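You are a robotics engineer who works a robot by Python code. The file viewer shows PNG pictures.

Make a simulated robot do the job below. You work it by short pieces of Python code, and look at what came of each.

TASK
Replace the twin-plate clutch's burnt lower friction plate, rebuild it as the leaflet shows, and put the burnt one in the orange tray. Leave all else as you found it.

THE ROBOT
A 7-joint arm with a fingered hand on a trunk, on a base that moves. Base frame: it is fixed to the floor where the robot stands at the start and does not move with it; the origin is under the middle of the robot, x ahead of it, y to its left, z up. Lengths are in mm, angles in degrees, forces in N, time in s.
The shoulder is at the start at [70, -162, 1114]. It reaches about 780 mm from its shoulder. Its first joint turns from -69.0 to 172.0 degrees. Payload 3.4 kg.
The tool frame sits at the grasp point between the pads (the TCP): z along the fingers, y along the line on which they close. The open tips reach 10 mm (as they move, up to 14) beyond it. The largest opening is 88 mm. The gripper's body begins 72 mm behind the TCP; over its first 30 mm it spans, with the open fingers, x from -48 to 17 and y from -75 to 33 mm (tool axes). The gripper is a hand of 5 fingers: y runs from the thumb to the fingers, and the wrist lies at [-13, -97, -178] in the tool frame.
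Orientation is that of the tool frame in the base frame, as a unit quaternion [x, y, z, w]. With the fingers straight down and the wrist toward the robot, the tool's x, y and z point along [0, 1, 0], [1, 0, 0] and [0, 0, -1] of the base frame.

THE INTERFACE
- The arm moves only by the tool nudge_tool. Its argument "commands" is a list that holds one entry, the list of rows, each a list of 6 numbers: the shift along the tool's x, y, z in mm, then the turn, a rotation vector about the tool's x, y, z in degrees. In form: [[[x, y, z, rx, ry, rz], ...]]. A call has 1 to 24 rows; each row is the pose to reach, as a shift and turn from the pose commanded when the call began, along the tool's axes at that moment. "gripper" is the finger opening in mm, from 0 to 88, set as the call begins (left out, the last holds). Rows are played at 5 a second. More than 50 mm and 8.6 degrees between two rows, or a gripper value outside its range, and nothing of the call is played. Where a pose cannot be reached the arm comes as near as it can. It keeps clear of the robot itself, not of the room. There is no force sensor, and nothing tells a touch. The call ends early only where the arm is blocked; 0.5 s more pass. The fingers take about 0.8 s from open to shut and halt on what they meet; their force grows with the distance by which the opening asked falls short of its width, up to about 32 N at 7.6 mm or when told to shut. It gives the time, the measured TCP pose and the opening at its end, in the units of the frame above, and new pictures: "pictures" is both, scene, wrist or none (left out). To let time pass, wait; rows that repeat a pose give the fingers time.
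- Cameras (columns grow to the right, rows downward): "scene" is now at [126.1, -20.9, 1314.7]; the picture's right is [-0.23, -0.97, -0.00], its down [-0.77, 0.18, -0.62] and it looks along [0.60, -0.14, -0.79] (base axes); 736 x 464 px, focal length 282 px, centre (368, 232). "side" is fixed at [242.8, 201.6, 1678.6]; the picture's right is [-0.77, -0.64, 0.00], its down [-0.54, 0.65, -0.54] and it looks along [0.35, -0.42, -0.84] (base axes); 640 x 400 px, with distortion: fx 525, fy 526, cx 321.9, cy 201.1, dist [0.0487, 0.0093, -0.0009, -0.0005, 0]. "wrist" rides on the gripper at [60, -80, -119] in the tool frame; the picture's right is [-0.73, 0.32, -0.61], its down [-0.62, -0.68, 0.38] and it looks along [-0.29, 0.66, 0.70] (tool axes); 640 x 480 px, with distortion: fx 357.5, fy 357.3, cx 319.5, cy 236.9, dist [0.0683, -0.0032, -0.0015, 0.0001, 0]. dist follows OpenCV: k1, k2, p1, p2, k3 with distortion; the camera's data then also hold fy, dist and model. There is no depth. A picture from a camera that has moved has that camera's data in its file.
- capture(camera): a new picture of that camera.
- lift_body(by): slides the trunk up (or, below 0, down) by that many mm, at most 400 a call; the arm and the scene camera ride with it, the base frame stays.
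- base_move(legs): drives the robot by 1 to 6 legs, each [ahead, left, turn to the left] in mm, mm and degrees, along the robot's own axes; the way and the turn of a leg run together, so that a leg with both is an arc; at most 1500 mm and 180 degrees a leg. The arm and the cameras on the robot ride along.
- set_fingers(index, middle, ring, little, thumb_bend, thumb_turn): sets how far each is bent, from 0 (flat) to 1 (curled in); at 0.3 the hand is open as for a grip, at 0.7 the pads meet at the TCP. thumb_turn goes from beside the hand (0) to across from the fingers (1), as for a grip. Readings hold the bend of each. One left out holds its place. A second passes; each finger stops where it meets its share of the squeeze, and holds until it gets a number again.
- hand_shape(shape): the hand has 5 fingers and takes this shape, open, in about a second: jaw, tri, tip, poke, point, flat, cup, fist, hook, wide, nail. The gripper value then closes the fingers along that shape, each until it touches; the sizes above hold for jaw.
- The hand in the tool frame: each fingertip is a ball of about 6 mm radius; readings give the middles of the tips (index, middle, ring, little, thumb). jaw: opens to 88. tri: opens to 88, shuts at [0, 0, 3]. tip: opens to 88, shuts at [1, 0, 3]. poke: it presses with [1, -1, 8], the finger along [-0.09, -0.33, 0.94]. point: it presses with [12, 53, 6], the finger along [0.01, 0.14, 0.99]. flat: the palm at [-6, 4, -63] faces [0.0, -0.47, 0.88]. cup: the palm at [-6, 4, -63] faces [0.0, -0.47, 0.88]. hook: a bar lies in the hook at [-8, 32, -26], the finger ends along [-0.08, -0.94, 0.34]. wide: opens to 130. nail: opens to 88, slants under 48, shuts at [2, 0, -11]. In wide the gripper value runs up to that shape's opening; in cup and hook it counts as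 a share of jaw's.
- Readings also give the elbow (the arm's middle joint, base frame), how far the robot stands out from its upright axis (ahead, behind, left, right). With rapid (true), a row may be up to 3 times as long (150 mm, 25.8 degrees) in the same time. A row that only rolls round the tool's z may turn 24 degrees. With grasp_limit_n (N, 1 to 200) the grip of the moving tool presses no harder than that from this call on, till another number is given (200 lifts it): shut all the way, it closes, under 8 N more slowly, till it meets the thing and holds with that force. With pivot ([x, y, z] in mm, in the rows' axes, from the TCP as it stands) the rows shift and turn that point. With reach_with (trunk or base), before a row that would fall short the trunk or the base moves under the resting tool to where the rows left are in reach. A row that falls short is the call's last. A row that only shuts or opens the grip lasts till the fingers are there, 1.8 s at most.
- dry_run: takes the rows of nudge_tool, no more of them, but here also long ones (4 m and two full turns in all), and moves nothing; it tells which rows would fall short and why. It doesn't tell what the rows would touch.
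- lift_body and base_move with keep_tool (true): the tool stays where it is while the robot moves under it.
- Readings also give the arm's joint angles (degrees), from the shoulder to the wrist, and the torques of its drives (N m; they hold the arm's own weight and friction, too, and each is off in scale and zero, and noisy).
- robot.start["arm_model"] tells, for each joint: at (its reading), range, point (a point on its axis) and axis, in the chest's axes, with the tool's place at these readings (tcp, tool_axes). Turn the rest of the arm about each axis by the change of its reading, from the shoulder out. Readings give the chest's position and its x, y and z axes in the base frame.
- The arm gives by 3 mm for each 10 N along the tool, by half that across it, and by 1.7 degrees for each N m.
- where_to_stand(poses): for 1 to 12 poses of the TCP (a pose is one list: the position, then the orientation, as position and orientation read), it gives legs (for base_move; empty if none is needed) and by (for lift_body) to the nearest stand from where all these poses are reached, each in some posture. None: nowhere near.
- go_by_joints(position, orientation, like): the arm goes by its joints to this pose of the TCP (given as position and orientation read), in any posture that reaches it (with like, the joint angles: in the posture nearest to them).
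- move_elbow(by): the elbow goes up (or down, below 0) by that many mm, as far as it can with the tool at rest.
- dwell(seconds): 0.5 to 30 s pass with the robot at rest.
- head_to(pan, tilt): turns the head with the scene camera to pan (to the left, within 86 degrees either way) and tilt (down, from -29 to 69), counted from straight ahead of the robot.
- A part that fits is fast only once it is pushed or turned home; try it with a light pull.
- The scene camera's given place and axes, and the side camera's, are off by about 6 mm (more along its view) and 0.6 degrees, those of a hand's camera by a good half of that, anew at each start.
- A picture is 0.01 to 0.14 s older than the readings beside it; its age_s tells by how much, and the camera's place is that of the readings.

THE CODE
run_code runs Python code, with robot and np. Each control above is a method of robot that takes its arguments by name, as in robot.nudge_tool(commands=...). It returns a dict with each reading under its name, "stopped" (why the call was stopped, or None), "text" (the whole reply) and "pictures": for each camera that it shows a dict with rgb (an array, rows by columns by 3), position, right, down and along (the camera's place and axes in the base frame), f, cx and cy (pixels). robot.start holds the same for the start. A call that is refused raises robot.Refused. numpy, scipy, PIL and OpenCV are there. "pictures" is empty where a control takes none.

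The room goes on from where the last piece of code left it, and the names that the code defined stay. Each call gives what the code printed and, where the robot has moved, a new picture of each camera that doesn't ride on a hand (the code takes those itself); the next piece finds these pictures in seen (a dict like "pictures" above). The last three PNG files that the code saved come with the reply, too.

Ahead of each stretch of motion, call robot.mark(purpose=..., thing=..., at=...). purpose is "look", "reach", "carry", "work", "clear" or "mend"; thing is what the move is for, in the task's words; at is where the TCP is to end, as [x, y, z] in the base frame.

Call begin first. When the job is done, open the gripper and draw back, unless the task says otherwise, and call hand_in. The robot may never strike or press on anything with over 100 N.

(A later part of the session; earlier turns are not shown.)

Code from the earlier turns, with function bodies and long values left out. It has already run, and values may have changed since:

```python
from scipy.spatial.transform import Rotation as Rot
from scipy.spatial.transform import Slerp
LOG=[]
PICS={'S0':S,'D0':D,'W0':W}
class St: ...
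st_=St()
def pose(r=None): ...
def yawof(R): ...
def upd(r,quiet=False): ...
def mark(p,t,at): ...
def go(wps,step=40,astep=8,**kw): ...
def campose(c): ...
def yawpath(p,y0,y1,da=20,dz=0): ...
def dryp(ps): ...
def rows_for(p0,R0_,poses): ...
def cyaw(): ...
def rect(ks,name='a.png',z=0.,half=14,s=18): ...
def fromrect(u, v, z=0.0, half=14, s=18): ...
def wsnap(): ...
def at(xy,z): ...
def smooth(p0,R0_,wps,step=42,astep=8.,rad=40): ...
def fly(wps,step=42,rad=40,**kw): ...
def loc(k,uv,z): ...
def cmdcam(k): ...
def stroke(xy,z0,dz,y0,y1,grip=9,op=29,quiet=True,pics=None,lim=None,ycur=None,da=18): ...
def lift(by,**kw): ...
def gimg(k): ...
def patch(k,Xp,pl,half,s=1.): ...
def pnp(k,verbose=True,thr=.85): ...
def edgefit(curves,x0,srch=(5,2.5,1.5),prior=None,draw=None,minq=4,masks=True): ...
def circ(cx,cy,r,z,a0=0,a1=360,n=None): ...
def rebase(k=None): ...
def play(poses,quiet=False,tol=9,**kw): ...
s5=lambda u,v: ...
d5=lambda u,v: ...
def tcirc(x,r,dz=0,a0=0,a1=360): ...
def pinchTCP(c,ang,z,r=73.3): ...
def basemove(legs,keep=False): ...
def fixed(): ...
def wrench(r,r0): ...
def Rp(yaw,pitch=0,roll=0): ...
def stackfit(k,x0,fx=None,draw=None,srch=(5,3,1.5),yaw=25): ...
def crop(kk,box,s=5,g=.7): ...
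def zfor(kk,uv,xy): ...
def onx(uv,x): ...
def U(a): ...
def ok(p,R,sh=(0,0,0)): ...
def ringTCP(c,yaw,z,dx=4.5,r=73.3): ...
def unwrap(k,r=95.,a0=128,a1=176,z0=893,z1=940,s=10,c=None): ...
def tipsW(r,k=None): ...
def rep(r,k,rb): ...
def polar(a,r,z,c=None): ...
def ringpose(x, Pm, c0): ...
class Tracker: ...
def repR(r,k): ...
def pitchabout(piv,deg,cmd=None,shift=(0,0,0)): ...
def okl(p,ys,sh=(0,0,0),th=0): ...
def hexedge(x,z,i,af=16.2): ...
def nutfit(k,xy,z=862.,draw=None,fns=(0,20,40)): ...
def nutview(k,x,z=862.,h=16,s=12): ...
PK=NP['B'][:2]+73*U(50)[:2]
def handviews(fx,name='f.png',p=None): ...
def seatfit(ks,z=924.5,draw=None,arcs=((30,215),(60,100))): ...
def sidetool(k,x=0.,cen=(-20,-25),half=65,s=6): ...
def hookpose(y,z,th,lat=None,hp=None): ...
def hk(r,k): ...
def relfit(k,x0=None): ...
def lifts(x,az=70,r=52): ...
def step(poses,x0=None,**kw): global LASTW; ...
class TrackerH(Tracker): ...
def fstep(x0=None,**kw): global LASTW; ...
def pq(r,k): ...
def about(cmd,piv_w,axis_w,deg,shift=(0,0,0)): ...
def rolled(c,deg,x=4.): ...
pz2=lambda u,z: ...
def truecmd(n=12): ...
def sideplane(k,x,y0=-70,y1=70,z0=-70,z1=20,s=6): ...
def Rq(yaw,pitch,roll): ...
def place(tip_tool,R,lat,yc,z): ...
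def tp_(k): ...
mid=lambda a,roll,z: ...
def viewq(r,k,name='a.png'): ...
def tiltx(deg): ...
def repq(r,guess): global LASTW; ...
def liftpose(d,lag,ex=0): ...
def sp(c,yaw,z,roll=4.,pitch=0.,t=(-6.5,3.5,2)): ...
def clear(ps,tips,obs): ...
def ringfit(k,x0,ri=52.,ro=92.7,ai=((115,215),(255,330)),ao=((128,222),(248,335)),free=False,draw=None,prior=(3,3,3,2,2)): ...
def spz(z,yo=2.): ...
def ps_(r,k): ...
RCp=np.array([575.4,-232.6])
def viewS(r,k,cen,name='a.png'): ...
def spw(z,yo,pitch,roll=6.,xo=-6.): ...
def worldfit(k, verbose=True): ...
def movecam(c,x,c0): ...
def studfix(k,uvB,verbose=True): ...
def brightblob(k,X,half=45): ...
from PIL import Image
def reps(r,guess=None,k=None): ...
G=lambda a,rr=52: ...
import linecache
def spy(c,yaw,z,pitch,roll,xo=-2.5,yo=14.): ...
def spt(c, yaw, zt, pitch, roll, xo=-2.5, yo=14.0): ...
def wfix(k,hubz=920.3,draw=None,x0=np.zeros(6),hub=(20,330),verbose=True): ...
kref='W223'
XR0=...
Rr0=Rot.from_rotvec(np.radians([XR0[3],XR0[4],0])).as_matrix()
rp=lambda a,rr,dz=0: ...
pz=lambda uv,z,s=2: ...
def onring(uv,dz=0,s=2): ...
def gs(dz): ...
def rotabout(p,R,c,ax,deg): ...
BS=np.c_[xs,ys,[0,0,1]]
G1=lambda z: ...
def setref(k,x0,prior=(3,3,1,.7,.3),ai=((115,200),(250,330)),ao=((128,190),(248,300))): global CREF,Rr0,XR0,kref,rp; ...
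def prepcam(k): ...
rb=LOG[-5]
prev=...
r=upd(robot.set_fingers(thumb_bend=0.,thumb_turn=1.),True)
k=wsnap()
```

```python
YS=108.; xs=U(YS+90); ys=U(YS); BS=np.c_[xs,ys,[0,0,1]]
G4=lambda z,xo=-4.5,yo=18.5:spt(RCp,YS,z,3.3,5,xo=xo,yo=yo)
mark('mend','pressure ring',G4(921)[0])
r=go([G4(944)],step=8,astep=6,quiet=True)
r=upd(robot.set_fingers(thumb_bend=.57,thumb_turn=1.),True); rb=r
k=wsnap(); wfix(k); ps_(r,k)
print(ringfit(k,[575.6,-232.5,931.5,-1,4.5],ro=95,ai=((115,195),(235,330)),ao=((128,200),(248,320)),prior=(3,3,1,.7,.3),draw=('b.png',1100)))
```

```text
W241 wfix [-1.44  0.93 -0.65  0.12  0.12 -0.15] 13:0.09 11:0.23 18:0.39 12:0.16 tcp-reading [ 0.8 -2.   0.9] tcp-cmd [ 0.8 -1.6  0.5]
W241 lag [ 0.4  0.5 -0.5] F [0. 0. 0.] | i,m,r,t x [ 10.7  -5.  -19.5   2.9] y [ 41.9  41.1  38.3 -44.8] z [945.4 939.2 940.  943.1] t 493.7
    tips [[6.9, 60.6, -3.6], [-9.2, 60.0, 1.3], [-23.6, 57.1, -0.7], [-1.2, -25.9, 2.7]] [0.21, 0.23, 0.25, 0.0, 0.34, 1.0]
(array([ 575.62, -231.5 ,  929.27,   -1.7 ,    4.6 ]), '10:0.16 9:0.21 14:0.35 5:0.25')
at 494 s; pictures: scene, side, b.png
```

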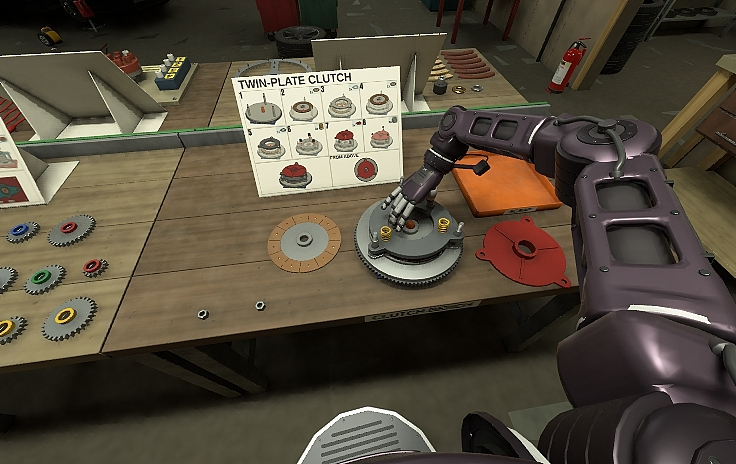

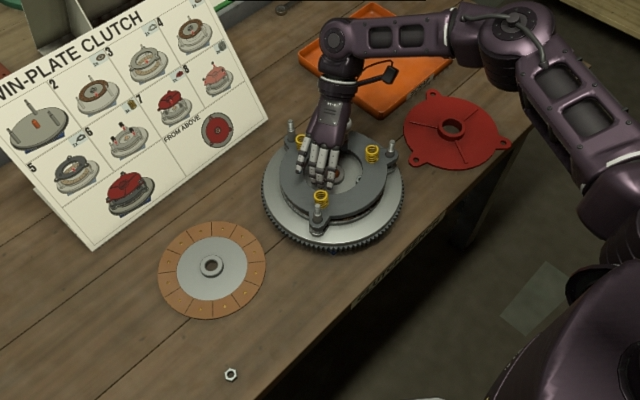

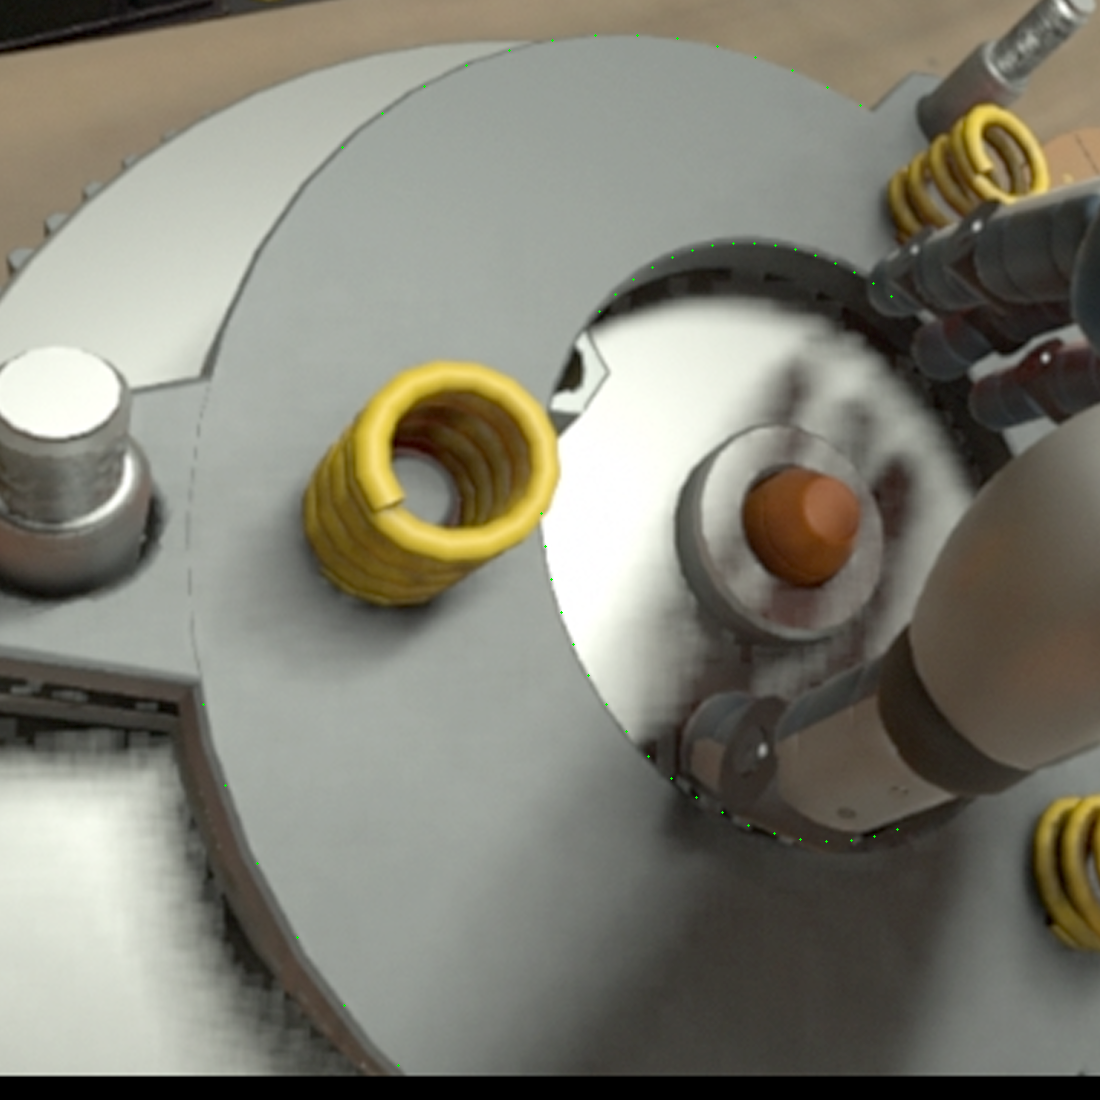

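```python
r=upd(robot.set_fingers(thumb_bend=.63,thumb_turn=1.),True); rb=r
k=wsnap(); wfix(k,verbose=False); ps_(r,k)
T=tipsW(r,k); 
if -41.5<(T[4]-at(RCp,0))@ys:
    r=go([G4(932),G4(922)],step=5,quiet=True,tol=12); k=wsnap(); wfix(k); ps_(r,k)
Image.fromarray(PICS[k]['rgb']).resize((1280,960),Image.LANCZOS).save('b.png')
```

```text
W242 lag [ 0.2  0.5 -0.7] F [0. 0. 0.] | i,m,r,t x [ 10.7  -4.9 -19.4   4.1] y [ 41.9  41.   38.2 -32.9] z [945.5 939.2 940.1 944. ] t 494.5
    tips [[6.9, 60.6, -3.6], [-9.2, 60.0, 1.3], [-23.6, 57.1, -0.7], [-0.2, -14.0, 1.5]] [0.21, 0.23, 0.25, 0.0, 0.4, 1.0]
W243 wfix [-0.16  0.22  0.3  -0.09 -0.09 -0.08] 7:0.17 9:0.16 13:0.34 13:0.10 tcp-reading [ 0.6 -1.2 -0.1] tcp-cmd [ 1.4 -0.8  1.4]
W243 lag [ 1.2 -0.1 -1.4] F [-2.3 -1.  -4.6] | i,m,r,t x [  9.7  -5.9 -20.4   3. ] y [ 42.5  41.6  38.8 -32.2] z [924.8 918.5 919.3 922.5] t 495.8
    tips [[6.9, 60.6, -3.6], [-9.2, 60.0, 1.3], [-23.6, 57.1, -0.7], [-0.2, -14.0, 1.5]] [0.21, 0.23, 0.25, 0.0, 0.63, 1.0]
at 496 s; pictures: scene, side, b.png
```

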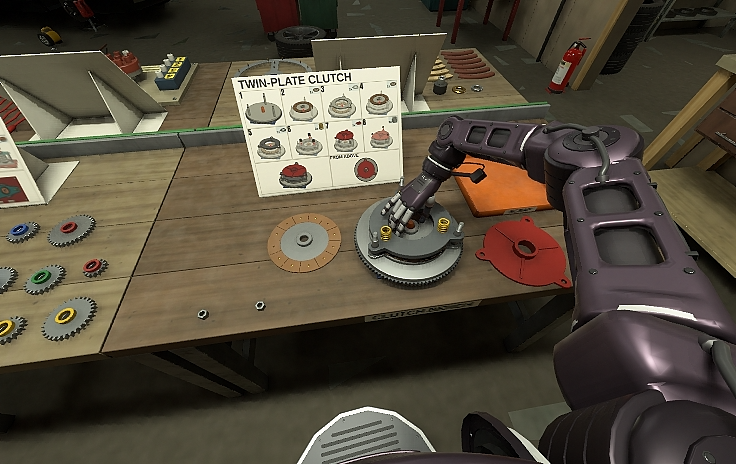

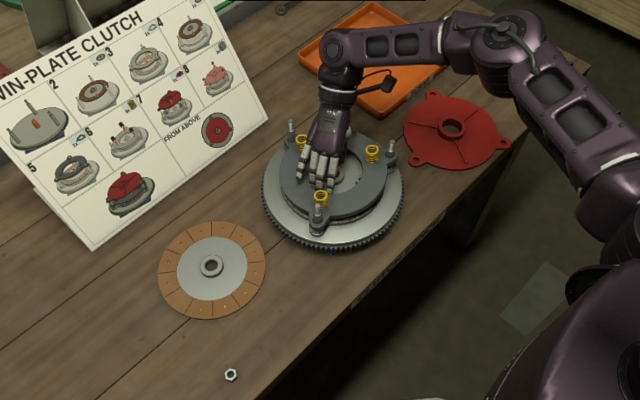

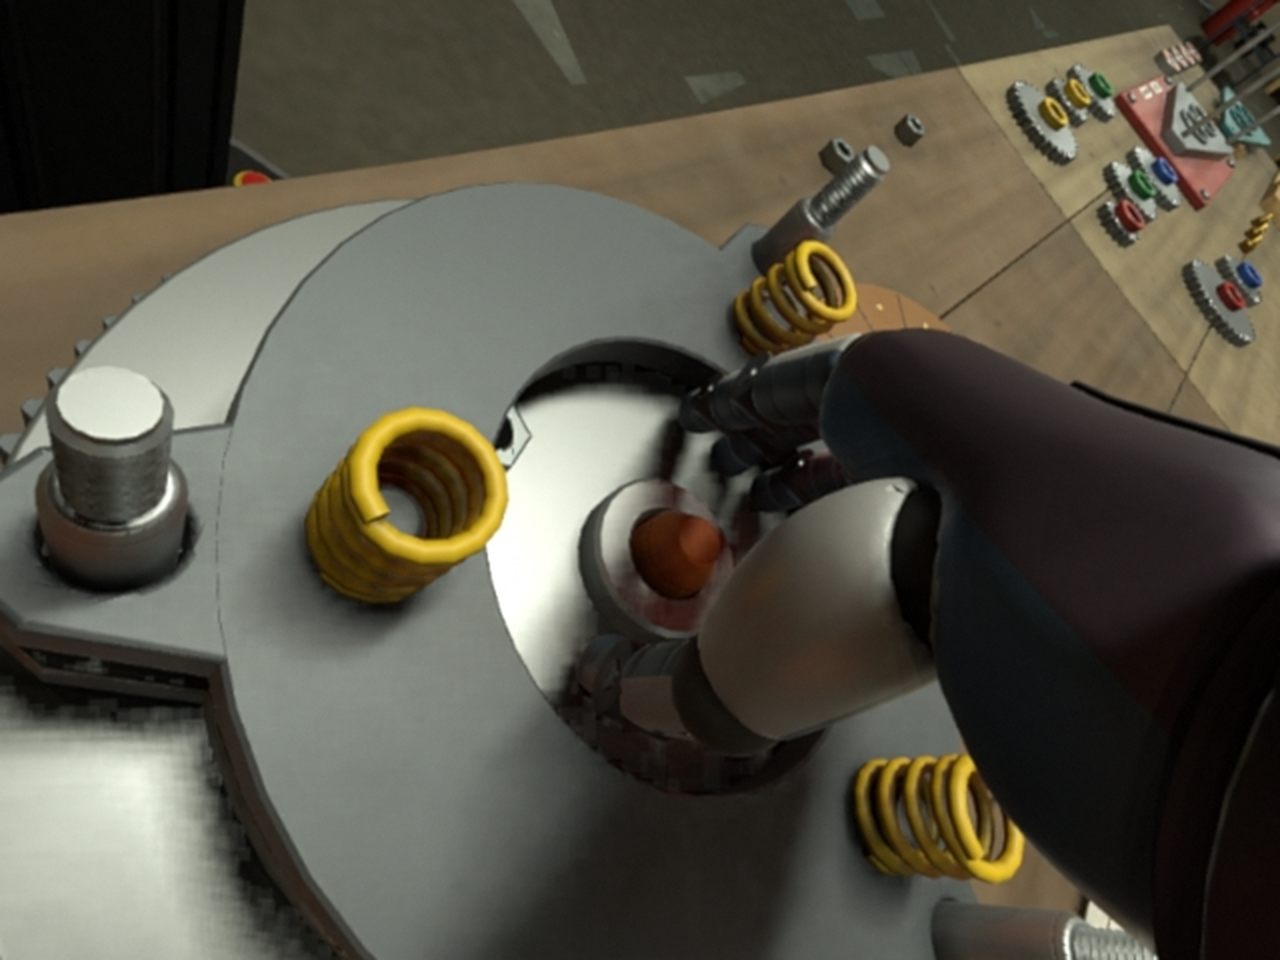

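```python
mark('work','pressure ring',G4(920.5)[0])
r=upd(robot.set_fingers(thumb_bend=.555,thumb_turn=1.),True); print(r['fingertips'][4])
r=play([G4(920.3,xo=-5)],quiet=True,tol=12)
r=upd(robot.set_fingers(index=0.,middle=0.,ring=0.,thumb_bend=0.,thumb_turn=1.),True)
k=wsnap(); c=setref(k,[575.6,-232,931.,-1.5,4.5],ai=((125,195),(235,330)),ao=((128,200),(248,320))); ps_(r,k)
T=tipsW(r,k); Tl=(T-XR0[:3])@Rr0; print('above bottom',np.round(Tl[[0,1,2,4],2]+12,1),'rho',np.round(np.linalg.norm(Tl[[0,1,2,4],:2],axis=1),1))
Image.fromarray(PICS[k]['rgb']).resize((1280,960),Image.LANCZOS).save('b.png')
```

```text
[-0.3, -22.5, 1.4]
W244 wfix [-2.19  1.23  0.26  0.2  -0.05 -0.04] 12:0.31 9:0.14 12:0.39 13:0.16 tcp-reading [ 1.7 -2.3 -0.1] tcp-cmd [ 4.  -1.7  2.6]
[ 575.77 -230.49  929.52   -0.67    4.95] 9:0.30 7:0.21 12:0.14 6:0.30
W244 lag [ 3.4  1.5 -2.6] F [ 1.2  3.5 -4.7] | i,m,r,t x [ 11.   -4.9 -19.4   2.1] y [ 44.8  47.1  42.  -46.5] z [927.6 917.7 921.5 919.3] t 498.6
    tips [[9.0, 64.4, -7.3], [-7.7, 66.9, 1.0], [-21.8, 61.3, -3.8], [0.9, -26.5, 5.1]] [0.18, 0.18, 0.21, 0.0, 0.34, 0.94]
above bottom [ 8.4 -0.2  5.   2.3] rho [44.4 45.3 44.3 48.6]
at 499 s; pictures: scene, side, b.png
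```

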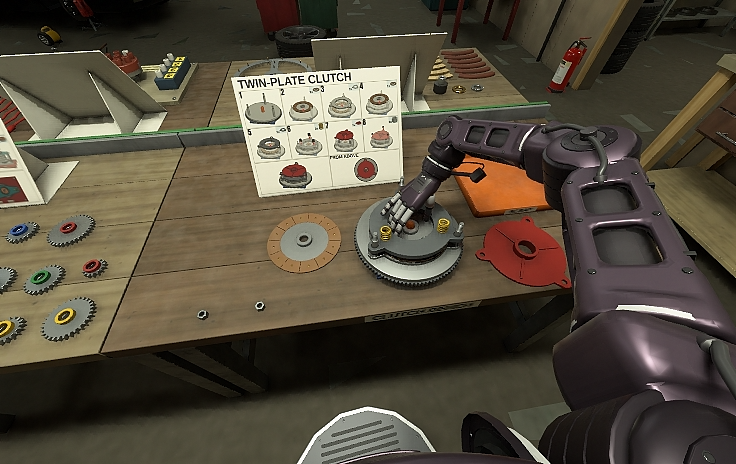

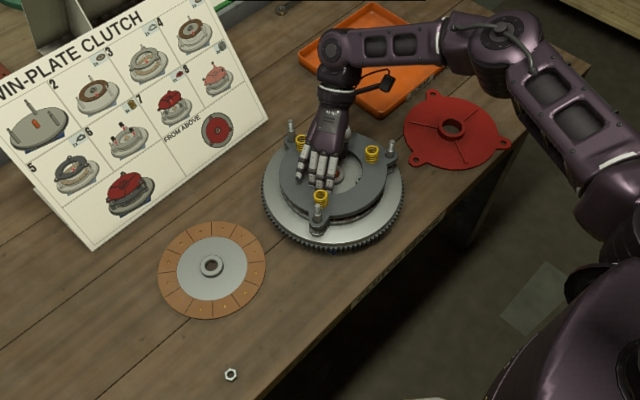

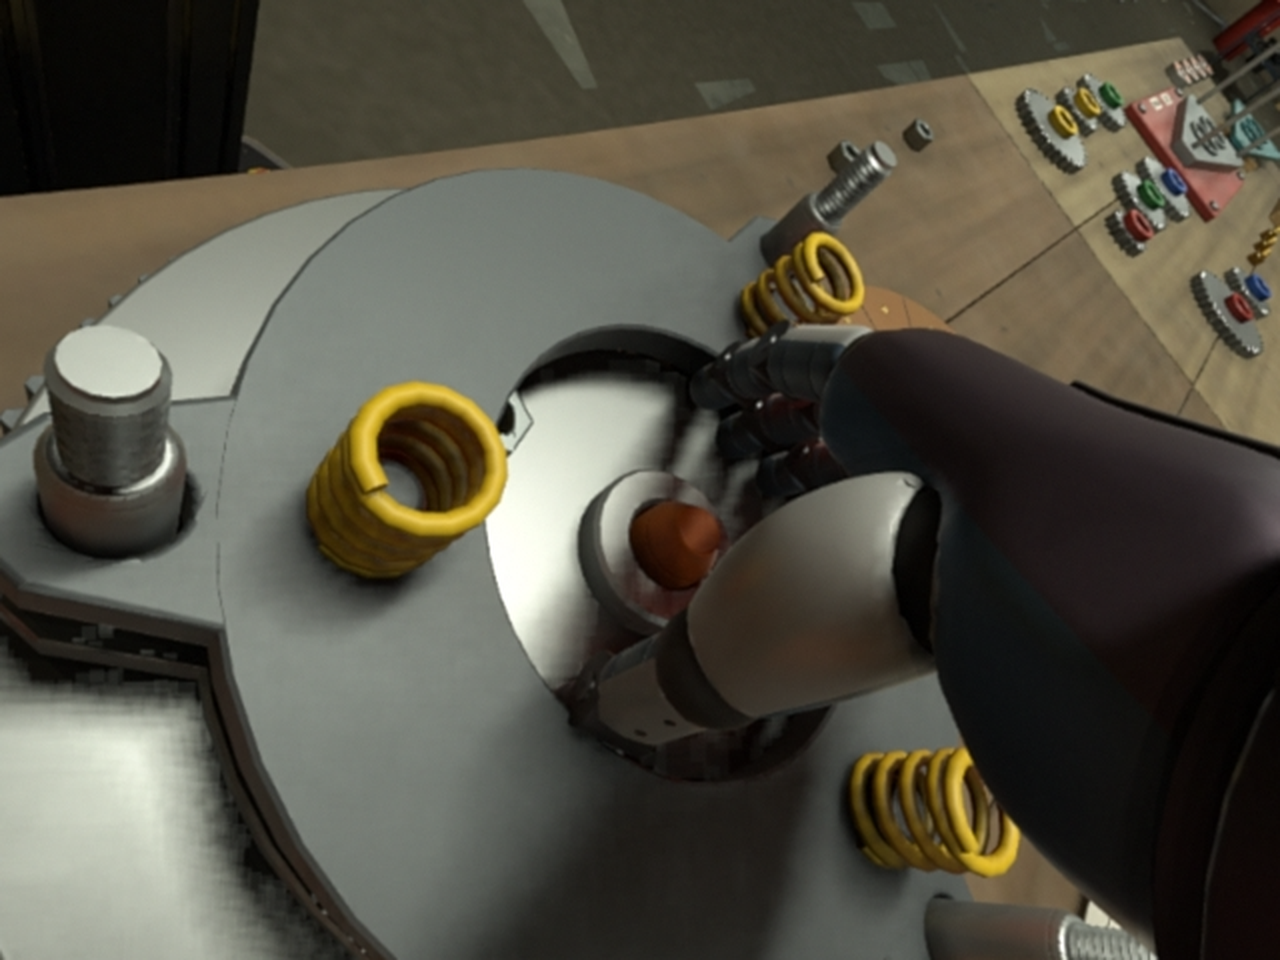

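```python
ptsW=[pz(u,975.5) for u in [(100,326),(55,355),(115,397),(160,360),(880,155)]]+[pz(u,862) for u in [(919,130)]]+[pz(u,920.5) for u in [(603,515),(630,476),(670,473),(605,575)]]+[pz(u,858) for u in [(1063,120),(1087,105),(1110,93),(1138,226),(1152,195),(1175,183),(1240,307),(1255,288)]]+[pz(u,850) for u in [(970,75),(1040,245),(100,192),(600,135)]]+[pz(u,896) for u in [(115,302),(145,282),(220,232),(310,200)]]+[pz(u,0) for u in [(545,10),(590,82),(725,90),(903,70),(872,14)]]
ptsR=[onring(u) for u in [(732,240),(757,218),(680,206),(600,176),(520,168),(410,190),(320,248),(262,335),(235,397),(180,400),(222,628),(120,605),(240,760),(285,860),(525,372),(570,335),(625,325),(685,338),(490,560),(520,645),(555,692),(690,780),(770,770),(820,725)]]+[onring(u,28) for u in [(425,383),(358,430),(372,485),(435,535),(505,465),(825,235),(862,280),(840,315),(820,275),(990,875)]]+[onring(u,10) for u in [(865,760),(862,850),(905,870),(745,300)]]
TW=Tracker(kref,ptsW,at(RCp,925)); TR=Tracker(kref,ptsR,XR0[:3]); LASTW=[np.zeros(6)]; LASTR=[np.zeros(6)]
def rep2(r,guess=None):
    k=reps(r,guess); x=TR.x; cm=ringpose(x,rp(0,0,-6)[None],TR.c0)[0]-rp(0,0,-6); n=Rot.from_rotvec(np.radians(x[3:])).as_matrix()@Rr0[:,2]
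    T=tipsW(r,k); d=T-ringpose(x,rp(0,0,-6)[None],TR.c0)[0]
    print('    ring mid shift (hand axes)',np.round(cm@BS,2),'yaw %.2f'%x[5],'tilt: +x high %.1f, fingers high %.1f'%(-np.degrees(n@xs),-np.degrees(n@ys)),'| x rel. ring',np.round(d@xs,1)[[0,1,2,4]]); return k
P0=st_.cmd[0]-1.5*ys; R0=st_.cmd[1].copy()
mark('carry','pressure ring',P0+[0,0,17])
r=go([(P0+[0,0,10],R0)],step=3,quiet=True,tol=16); k=rep2(r)
```

```text
W245 lag [2.4 0.4 6.5] F [ 6.7  1.5 12.7] | i,m,r,t x [ 11.5  -5.2 -20.4   4. ] y [ 44.8  47.2  42.1 -47.1] z [928.9 917.7 921.9 919.2] t 499.7
    tips [[8.2, 64.9, -8.1], [-9.6, 67.4, 1.2], [-24.2, 61.7, -4.1], [1.8, -26.4, 6.4]] [0.18, 0.17, 0.21, 0.0, 0.34, 0.93]
    world [-0.05 -0.45 -1.36 -0.14  0.03  0.03] 0.053 ring [ 0.02 -0.08  0.12  0.   -0.04 -0.03] 0.055 gap fingers 6.2 thumb 4.6 +x 9.8 -x 1.0 low edge -2.5 | tips: above bottom [ 9.5 -0.2  5.3  1.9] rho [44.8 45.5 44.8 49.2]
    ring mid shift (hand axes) [ 0.   -0.08  0.11] yaw -0.03 tilt: +x high 4.9, fingers high 0.9 | x rel. ring [ 12.   -4.8 -19.9   4.5]
at 500 s; pictures: scene, side
```

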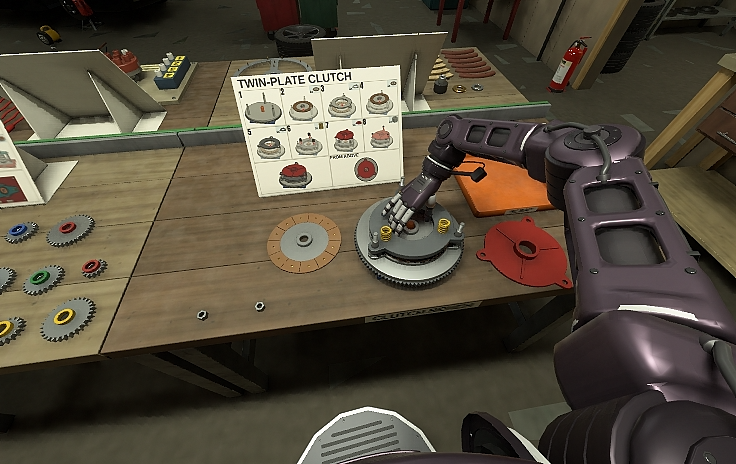

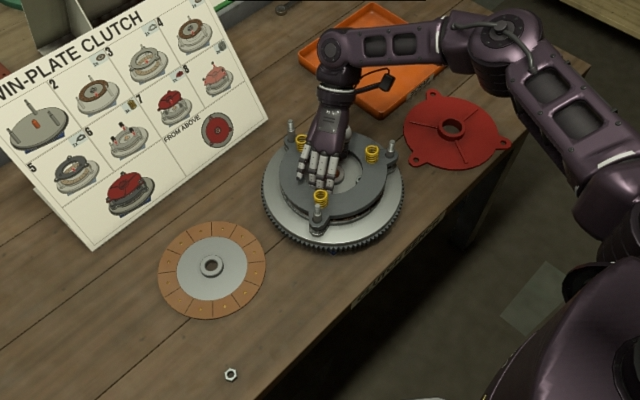

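```python
cr=lambda cmd:cmd[0]+cmd[1]@np.array([-4,20.5,-2.])
def lev(cmd,roll=0.,pitch=0.,yaw=0.,d=(0,0,0)):
    """turn about the ring centre: roll>0 raises +x, pitch>0 raises the fingers' side; d in hand axes"""
    c_=cr(cmd); Q=Rot.from_rotvec(np.radians(roll*ys*1.0+pitch*(-xs)+np.array([0,0,yaw]))).as_matrix()
    return (c_+Q@(cmd[0]-c_)+BS@np.array(d,float),Q@cmd[1])
t_=lev(st_.cmd,roll=1); print('check +x up',(t_[1]@st_.cmd[1].T@xs)[2]); t_=lev(st_.cmd,pitch=1); print('check fingers up',(t_[1]@st_.cmd[1].T@ys)[2])
```

```text
check +x up 0.0174524064372835
check fingers up 0.017452406437283515
at 500 s; pictures: none, as the robot has not moved
```

```python
tg=lev(st_.cmd,roll=-3.5,pitch=0.,d=(-2,0,9.5))
mark('carry','pressure ring',tg[0])
r=go([tg],step=2.4,astep=1.2,quiet=True,tol=18)
def gs2(dz,roll,pitch=0.):
    out=[]
    for f,d in ((1,0),(1,-2),(.4,0),(1.6,0),(1,2)):
        out.append(LASTR[0]+np.r_[0,0,dz+d,(roll*ys-pitch*xs)*f])
    return out
k=rep2(r,gs2(6,-3.5))
Image.fromarray(PICS[k]['rgb']).resize((1280,960),Image.LANCZOS).save('b.png')
```

```text
W246 lag [ 0.4  0.9 10.9] F [ 5.   1.4 18.3] | i,m,r,t x [ 11.5  -5.5 -20.4   5. ] y [ 45.4  46.7  40.5 -46.4] z [932.9 922.7 927.1 925. ] t 500.9
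    tips [[7.9, 65.9, -8.2], [-9.6, 67.4, 1.2], [-24.1, 60.5, -3.4], [3.1, -25.4, 5.4]] [0.17, 0.17, 0.21, 0.0, 0.34, 0.93]
    world [ 0.81 -1.85 -0.22 -0.23  0.   -0.07] 0.069 ring [-0.27 -0.46  4.59  0.72 -1.57 -0.22] 0.081 gap fingers 10.8 thumb 8.8 +x 12.7 -x 6.9 low edge 4.4 | tips: above bottom [9.3 0.  5.4 3.5] rho [45.4 45.3 43.7 48.4]
    ring mid shift (hand axes) [ 0.22 -0.33  4.58] yaw -0.22 tilt: +x high 3.2, fingers high 1.1 | x rel. ring [ 11.8  -5.2 -20.1   5.3]
at 501 s; pictures: scene, side, b.png
```

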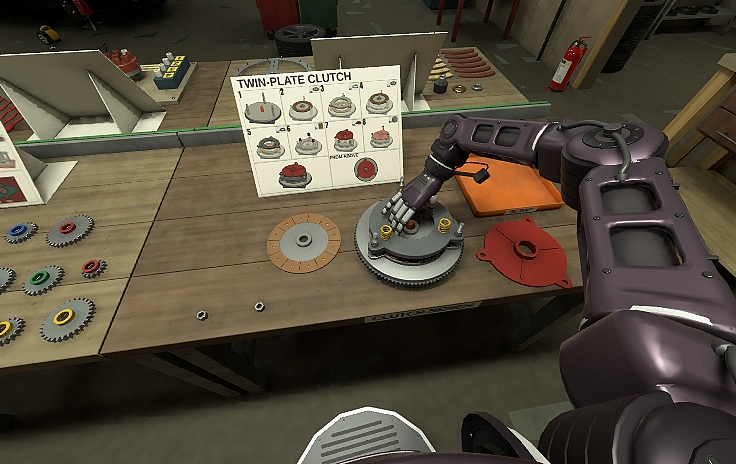

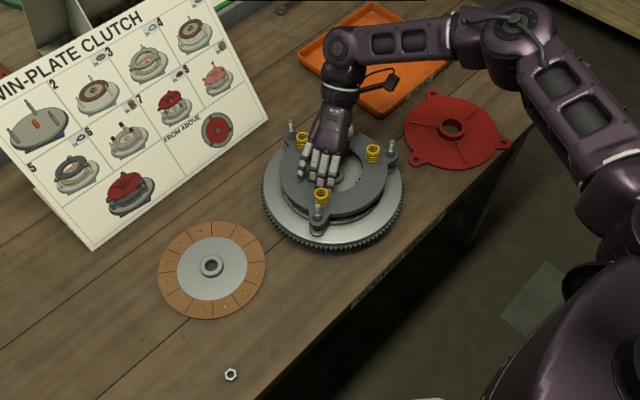

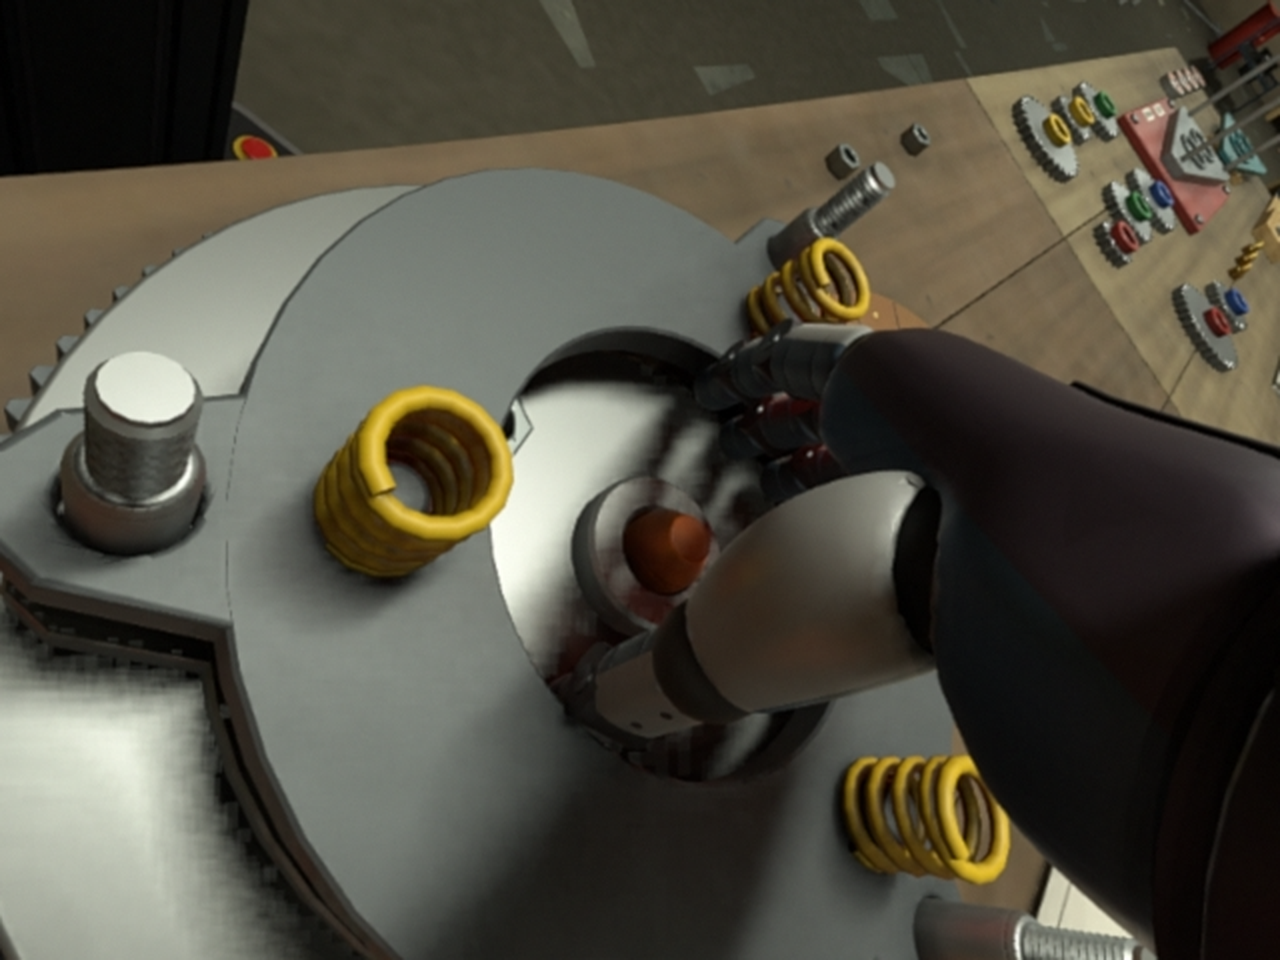

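```python
tg=lev(st_.cmd,roll=-1.5,pitch=0.,d=(-1,0,8))
mark('carry','pressure ring',tg[0])
r=go([tg],step=2.,astep=1.2,quiet=True,tol=18)
k=rep2(r,gs2(8,-1.5))
```

```text
W247 lag [0.3 1.  8.5] F [ 1.3 -0.8 17.1] | i,m,r,t x [ 10.7  -6.  -20.7   3.9] y [ 45.2  46.1  40.4 -46.6] z [942.7 933.5 938.5 935.3] t 502.1
    tips [[7.9, 65.9, -8.2], [-9.0, 66.9, 0.9], [-23.5, 60.6, -3.9], [3.1, -25.4, 5.4]] [0.17, 0.17, 0.21, 0.0, 0.34, 0.92]
    world [-0.59 -0.88  0.69  0.05  0.18 -0.14] 0.093 ring [-0.03 -0.44 14.87  1.25 -3.24 -0.42] 0.106 gap fingers 21.1 thumb 19.1 +x 21.4 -x 18.8 low edge 17.2 | tips: above bottom [9.2 0.4 5.9 3.7] rho [45.2 44.7 43.6 48.4]
    ring mid shift (hand axes) [-0.2  -0.39 14.85] yaw -0.42 tilt: +x high 1.4, fingers high 1.1 | x rel. ring [ 11.4  -5.3 -20.    4.6]
at 502 s; pictures: scene, side
```

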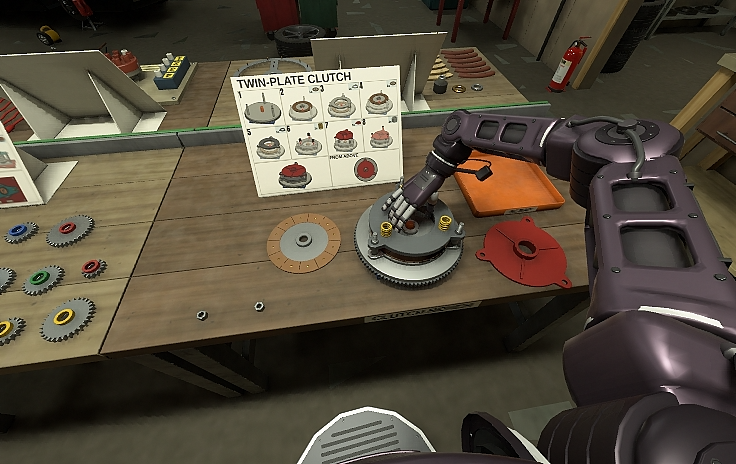

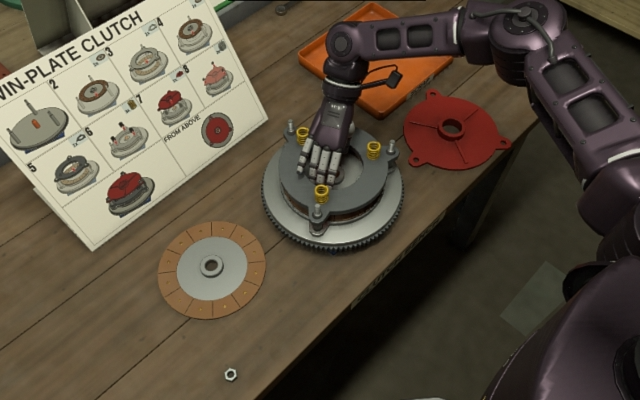

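```python
tg=lev(st_.cmd,roll=-.7,pitch=-.4,yaw=.4,d=(0,0,15))
mark('carry','pressure ring',tg[0])
r=go([tg],step=2.6,astep=1.2,quiet=True,tol=18)
k=rep2(r,gs2(15,-.7,-.4))
Image.fromarray(PICS[k]['rgb']).resize((1280,960),Image.LANCZOS).save('b.png')
```

```text
W248 lag [2.3 0.1 6. ] F [-1.1 -2.2 14.5] | i,m,r,t x [ 10.9  -8.  -23.8   4.7] y [ 47.7  47.7  40.8 -44.4] z [959.1 951.  956.  952.6] t 503.7
    tips [[9.8, 67.6, -7.3], [-9.0, 67.6, 1.0], [-24.6, 60.0, -3.4], [6.0, -24.0, 5.6]] [0.17, 0.17, 0.21, 0.0, 0.34, 0.91]
    world [ 1.19 -2.17  0.8  -0.33  0.15 -0.16] 0.132 ring [ 0.26  1.07 32.87  1.31 -3.63 -1.18] 0.157 gap fingers 39.0 thumb 37.1 +x 39.1 -x 37.1 low edge 35.7 | tips: above bottom [ 7.6 -0.1  5.3  3. ] rho [46.5 45.1 43.9 47.8]
    ring mid shift (hand axes) [-0.99  0.95 32.85] yaw -1.18 tilt: +x high 1.0, fingers high 1.1 | x rel. ring [ 12.4  -6.5 -22.3   6.1]
at 504 s; pictures: scene, side, b.png
```

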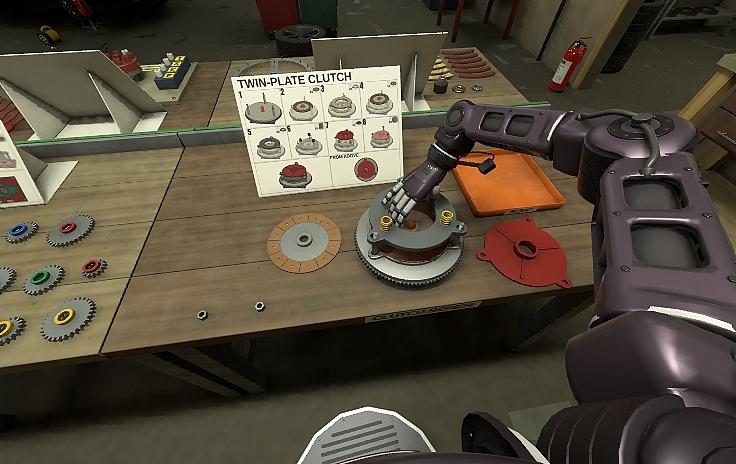

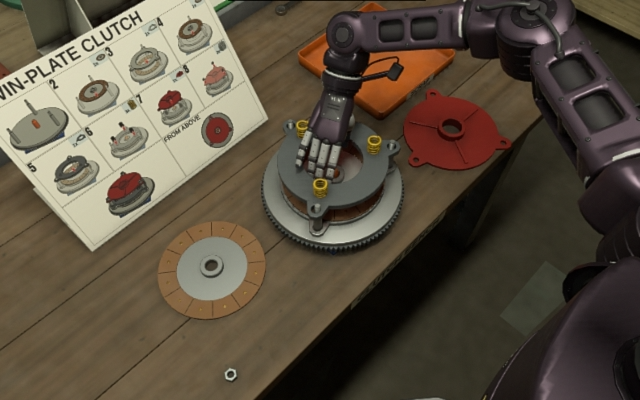

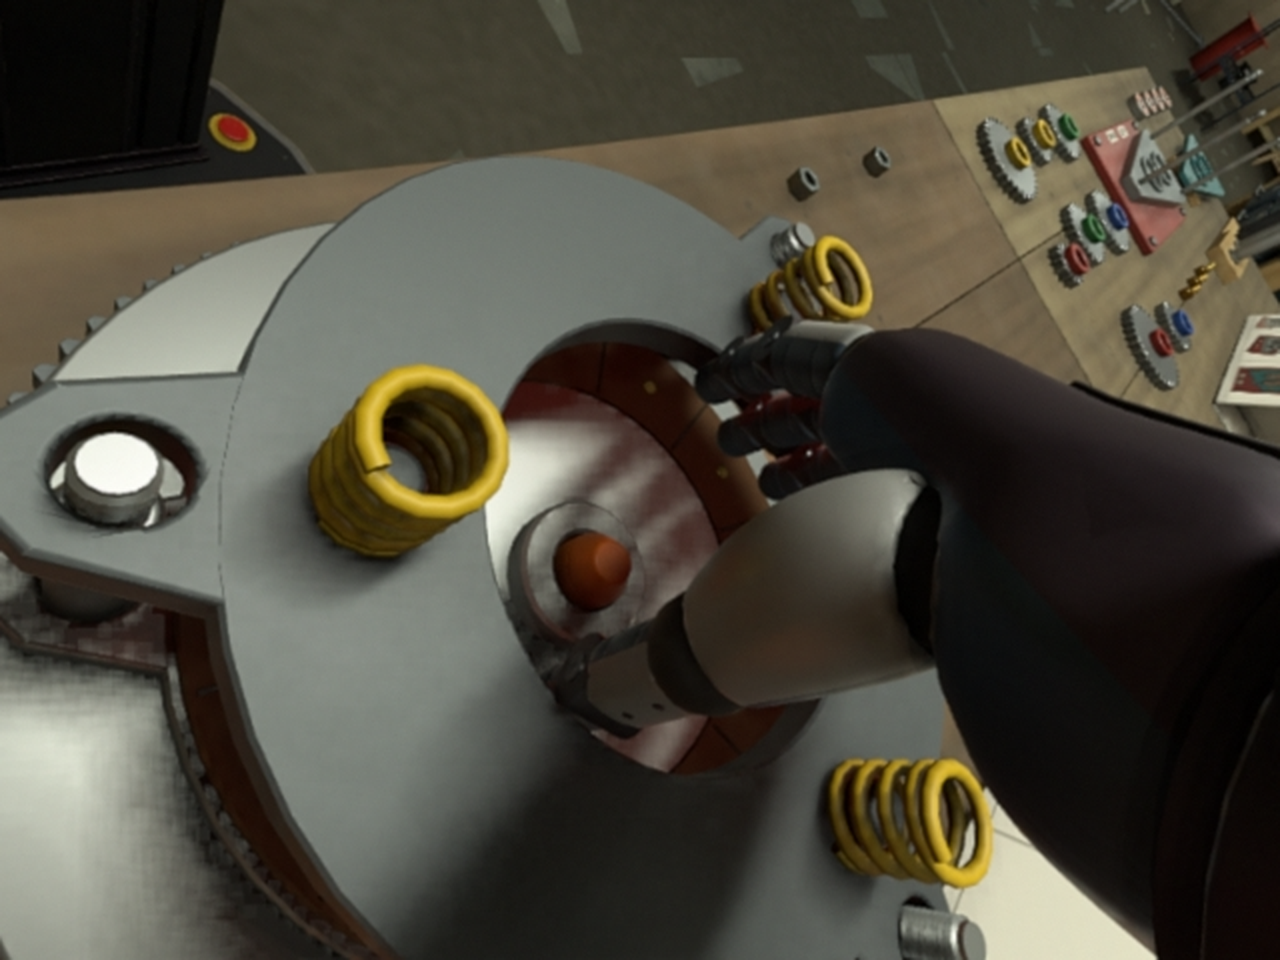

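```python
tg1=lev(st_.cmd,yaw=.7,d=(0.5,-.5,12)); tg=lev(tg1,d=(0,0,21))
mark('carry','pressure ring',tg[0])
r=go([tg1,tg],step=3.7,astep=1.2,quiet=True,tol=18)
k=rep2(r,gs2(33,0,0))
Image.fromarray(PICS[k]['rgb']).resize((1280,960),Image.LANCZOS).save('b.png')
```

```text
W249 lag [ 1.5 -2.5 -4.1] F [ 0.1  1.3 14.3] | i,m,r,t x [  8.2  -8.7 -23.8  10.1] y [ 49.5  48.9  41.9 -43. ] z [1004.3  993.8  998.4  994.7] t 507.0
    tips [[7.0, 67.0, -9.2], [-9.9, 66.9, 1.4], [-24.9, 59.4, -2.6], [10.2, -24.6, 6.5]] [0.16, 0.17, 0.23, 0.0, 0.7, 0.88]
    world [ 1.06 -3.07 -4.41 -0.02  0.23  0.05] 0.347 ring [ 1.82  1.13 65.88  2.34 -5.58 -1.81] 0.555 gap fingers 72.5 thumb 69.8 +x 70.1 -x 72.1 low edge 68.1 | tips: above bottom [19.9  9.1 13.6 12.7] rho [48.6 46.8 44.7 47.3]
    ring mid shift (hand axes) [-2.72  0.57 65.86] yaw -1.81 tilt: +x high -1.2, fingers high 1.5 | x rel. ring [ 11.4  -5.5 -20.6  13.3]
at 507 s; pictures: scene, side, b.png
```

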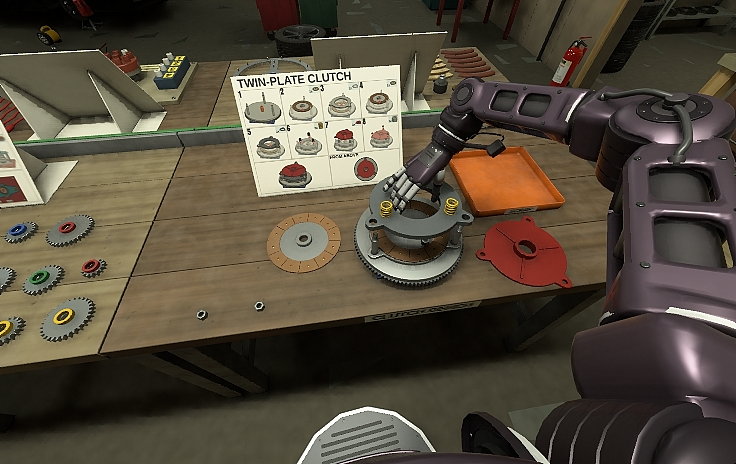

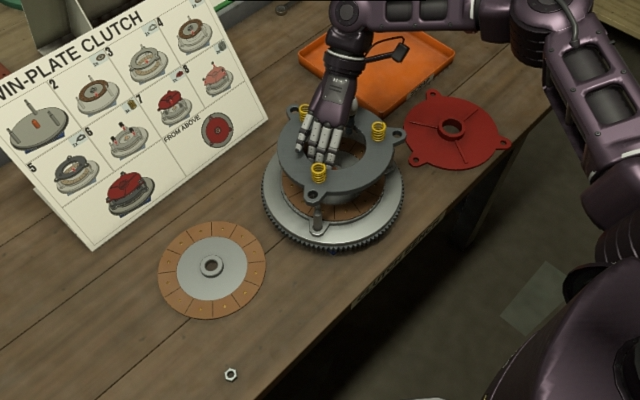

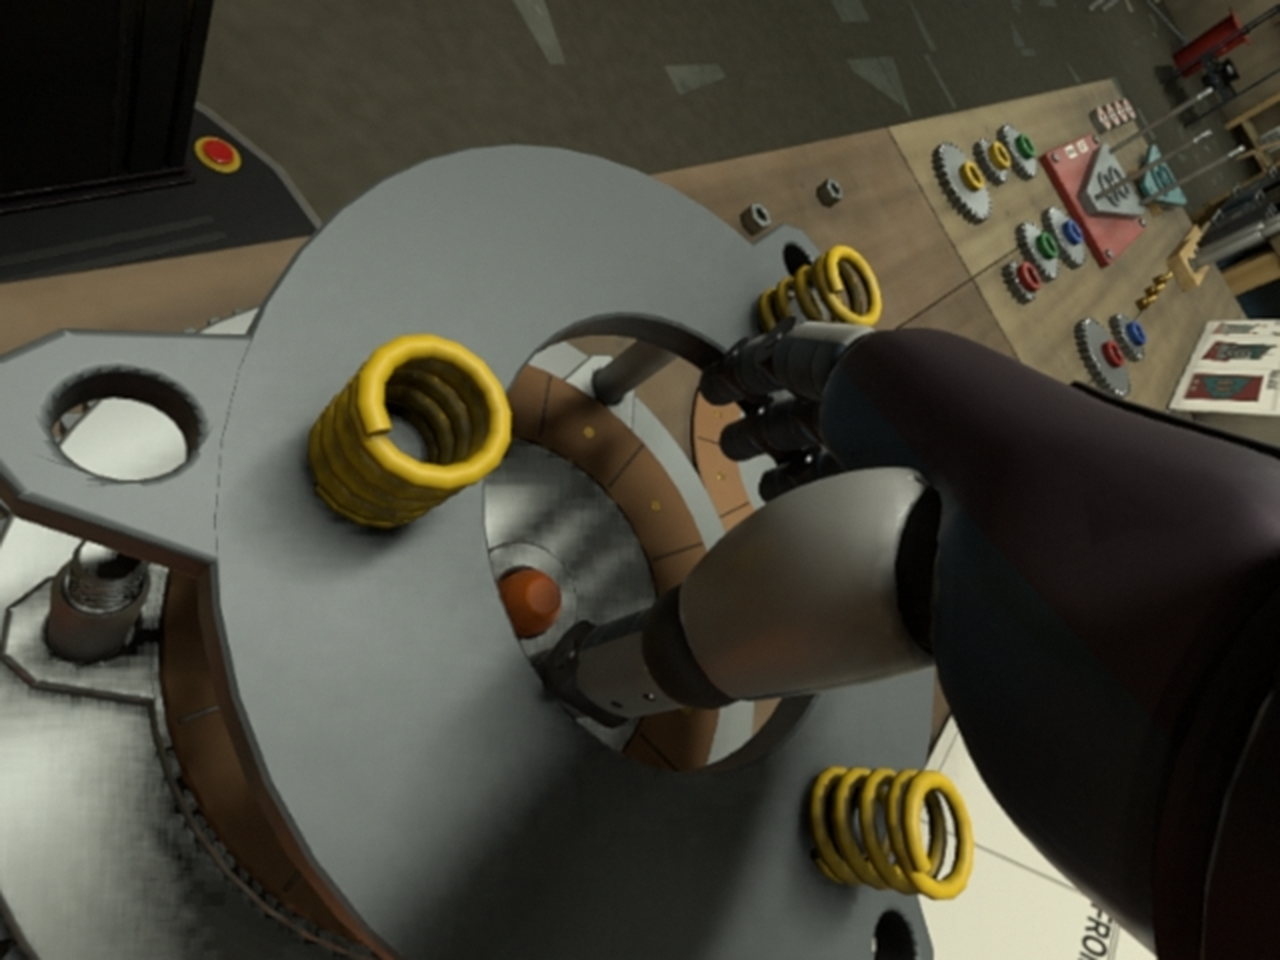

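```python
def inhand(k,x):
    """ring mid-centre and axes in the tool frame"""
    p,R=campose(PICS[k]); Q=Rot.from_rotvec(np.radians(x[3:])).as_matrix()
    return R.T@(ringpose(x,rp(0,0,-6)[None],TR.c0)[0]-p),R.T@Q@Rr0
def guess_from(k,ih):
    p,R=campose(PICS[k]); Q=R@ih[1]@Rr0.T; cm=p+R@ih[0]
    return np.r_[cm-Q@(rp(0,0,-6)-TR.c0)-TR.c0,np.degrees(Rot.from_matrix(Q).as_rotvec())]
def rep3(r,k=None,yaws=(0,-2,2,-4),quiet=False):
    global IH
    if k is None: k=wsnap(); prepcam(k)
    best=None
    for dy in yaws:
        g=guess_from(k,(IH[0],IH[1]@Rot.from_euler('z',dy,degrees=True).as_matrix())); x,e=TR.fit(k,g)
        if best is None or e<best[0]: best=(e,TR.x.copy())
        if e<.12: break
    e,x=best; TR.x=x; IH=inhand(k,x); Tl=(np.array(r['fingertips'])-IH[0])@IH[1]; p,R=campose(PICS[k]); W=R@IH[1]; n=W[:,2]
    print(k,'e',e,'t',r['time'],'| centre in tool',np.round(IH[0],1),'world',np.round(p+R@IH[0],1),'ring yaw %.1f'%np.degrees(np.arctan2(W[1,0],W[0,0])),'normal',np.round(np.degrees(n[:2]),1),'lag',np.round(st_.cmd[0]-r['position'],1))
    print('    above bottom',np.round(Tl[[0,1,2,4],2]+6,1),'rho',np.round(np.linalg.norm(Tl[[0,1,2,4],:2],axis=1),1),'az',np.round(np.degrees(np.arctan2(Tl[:,1],Tl[:,0]))[[0,1,2,4]]%360,1),'tips',np.array(r['fingertips'])[[0,1,2,4]].tolist(),r['bend'])
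    return k
for kk,L,x0 in [('W246',LOG[-4],[-0.27,-0.46,4.59,0.72,-1.57,-0.22]),('W247',LOG[-3],None),('W248',LOG[-2],None),('W249',LOG[-1],None)]:
    prepcam(kk)
    if x0 is not None: TR.fit(kk,x0); IH=inhand(kk,TR.x)
    rep3(L,kk)
```

```text
W246 e 0.081 t 500.9 | centre in tool [-3.1 22.2 -1.1] world [ 576.  -232.8  927.9] ring yaw -0.3 normal [3.4 0.2] lag [ 1.   1.3 66.9]
    above bottom [9.3 0.  5.4 3.5] rho [45.5 45.3 43.7 48.4] az [123.5 101.1  80.7 282.2] tips [[7.9, 65.9, -8.2], [-9.6, 67.4, 1.2], [-24.1, 60.5, -3.4], [3.1, -25.4, 5.4]] [0.17, 0.17, 0.21, 0.0, 0.34, 0.93]
W247 e 0.106 t 502.1 | centre in tool [-2.6 22.4 -1. ] world [ 575.  -231.8  939.1] ring yaw -0.5 normal [ 1.9 -0.7] lag [ 1.5  0.3 55.8]
    above bottom [9.2 0.3 5.9 3.7] rho [45.2 44.7 43.7 48.5] az [123.1 101.3  81.1 283. ] tips [[7.9, 65.9, -8.2], [-9.0, 66.9, 0.9], [-23.5, 60.6, -3.9], [3.1, -25.4, 5.4]] [0.17, 0.17, 0.21, 0.0, 0.34, 0.92]
W248 e 0.157 t 503.7 | centre in tool [-1.4 22.8 -1.4] world [ 577.2 -231.3  957.2] ring yaw -1.3 normal [ 1.5 -0.4] lag [-1.9 -0.  37.9]
    above bottom [ 7.6 -0.2  5.3  3. ] rho [46.5 45.1 43.9 47.8] az [124.6 100.7  78.6 281.9] tips [[9.8, 67.6, -7.3], [-9.0, 67.6, 1.0], [-24.6, 60.0, -3.4], [6.0, -24.0, 5.6]] [0.17, 0.17, 0.21, 0.0, 0.34, 0.91]
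W249 e 0.319 t 507.0 | centre in tool [-0.1 22.9 -2.4] world [ 574.7 -231.   996. ] ring yaw -4.6 normal [ 2.7 -0.3] lag [-0.3 -0.4  0.2]
    above bottom [ 8.7 -1.   4.3  0.7] rho [45.1 44.7 44.1 49.1] az [122.6 100.3  79.1 281.6] tips [[7.0, 67.0, -9.2], [-9.9, 66.9, 1.4], [-24.9, 59.4, -2.6], [10.2, -24.6, 6.5]] [0.16, 0.17, 0.23, 0.0, 0.7, 0.88]
at 507 s; pictures: none, as the robot has not moved
```

```python
def ease(cmd,tg,n,via=None):
    out=[]; sl=Slerp([0,1],Rot.from_matrix([cmd[1],tg[1]]))
    for t in np.linspace(0,1,n+1)[1:]:
        s=t*t*(3-2*t); p=cmd[0]*(1-s)+tg[0]*s if via is None else (1-s)**2*cmd[0]+2*s*(1-s)*np.array(via)+s*s*tg[0]
        out.append((p,sl(s).as_matrix()))
    return out
def ringcmd(cen,Q=np.eye(3),cmd=None):
    """command that puts the held ring's centre at cen, the hand turned by Q from now"""
    R=Q@(st_.cmd[1] if cmd is None else cmd[1]); return (np.array(cen,float)-R@IH[0],R)
RZ=lambda a:Rot.from_euler('z',a,degrees=True).as_matrix(); RV=lambda v:Rot.from_rotvec(np.radians(v)).as_matrix()
t1=ringcmd([548,10,997],RZ(-2)@RV([0,.7,0])); t2=ringcmd([PK[0],PK[1],890],RZ(-4)@RV([0,1.6,0]))
print(dryp([t1,t2,(t2[0]-[0,0,35],t2[1])]))
mark('carry','pressure ring',t2[0])
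r=play(ease(st_.cmd,t1,16),quiet=True,tol=16); k=rep3(r)
Image.fromarray(PICS[k]['rgb']).resize((1280,960),Image.LANCZOS).save('b.png')
```

```text
every row is in reach
fingertips at the last pose, as now bent (base frame): [[511.0, 220.0, 861.0], [527.0, 224.0, 851.0], [544.0, 220.0, 855.0], [562.0, 231.0, 882.0], [532.0, 130.0, 851.0]]
W250 e 0.448 t 511.3 | centre in tool [-0.4 24.5 -2.2] world [550.1   8.9 996.1] ring yaw -6.6 normal [ 2.2 -1. ] lag [ 0.   0.8 -0.6]
    above bottom [ 9.  -0.8  3.9  1.4] rho [43.6 44.  42.6 50.8] az [123.3  99.1  78.2 281.6] tips [[7.0, 67.0, -9.2], [-11.1, 67.6, 1.0], [-24.9, 59.4, -2.6], [10.2, -24.6, 6.5]] [0.16, 0.17, 0.23, 0.0, 0.7, 0.88]
at 511 s; pictures: scene, side, b.png
```

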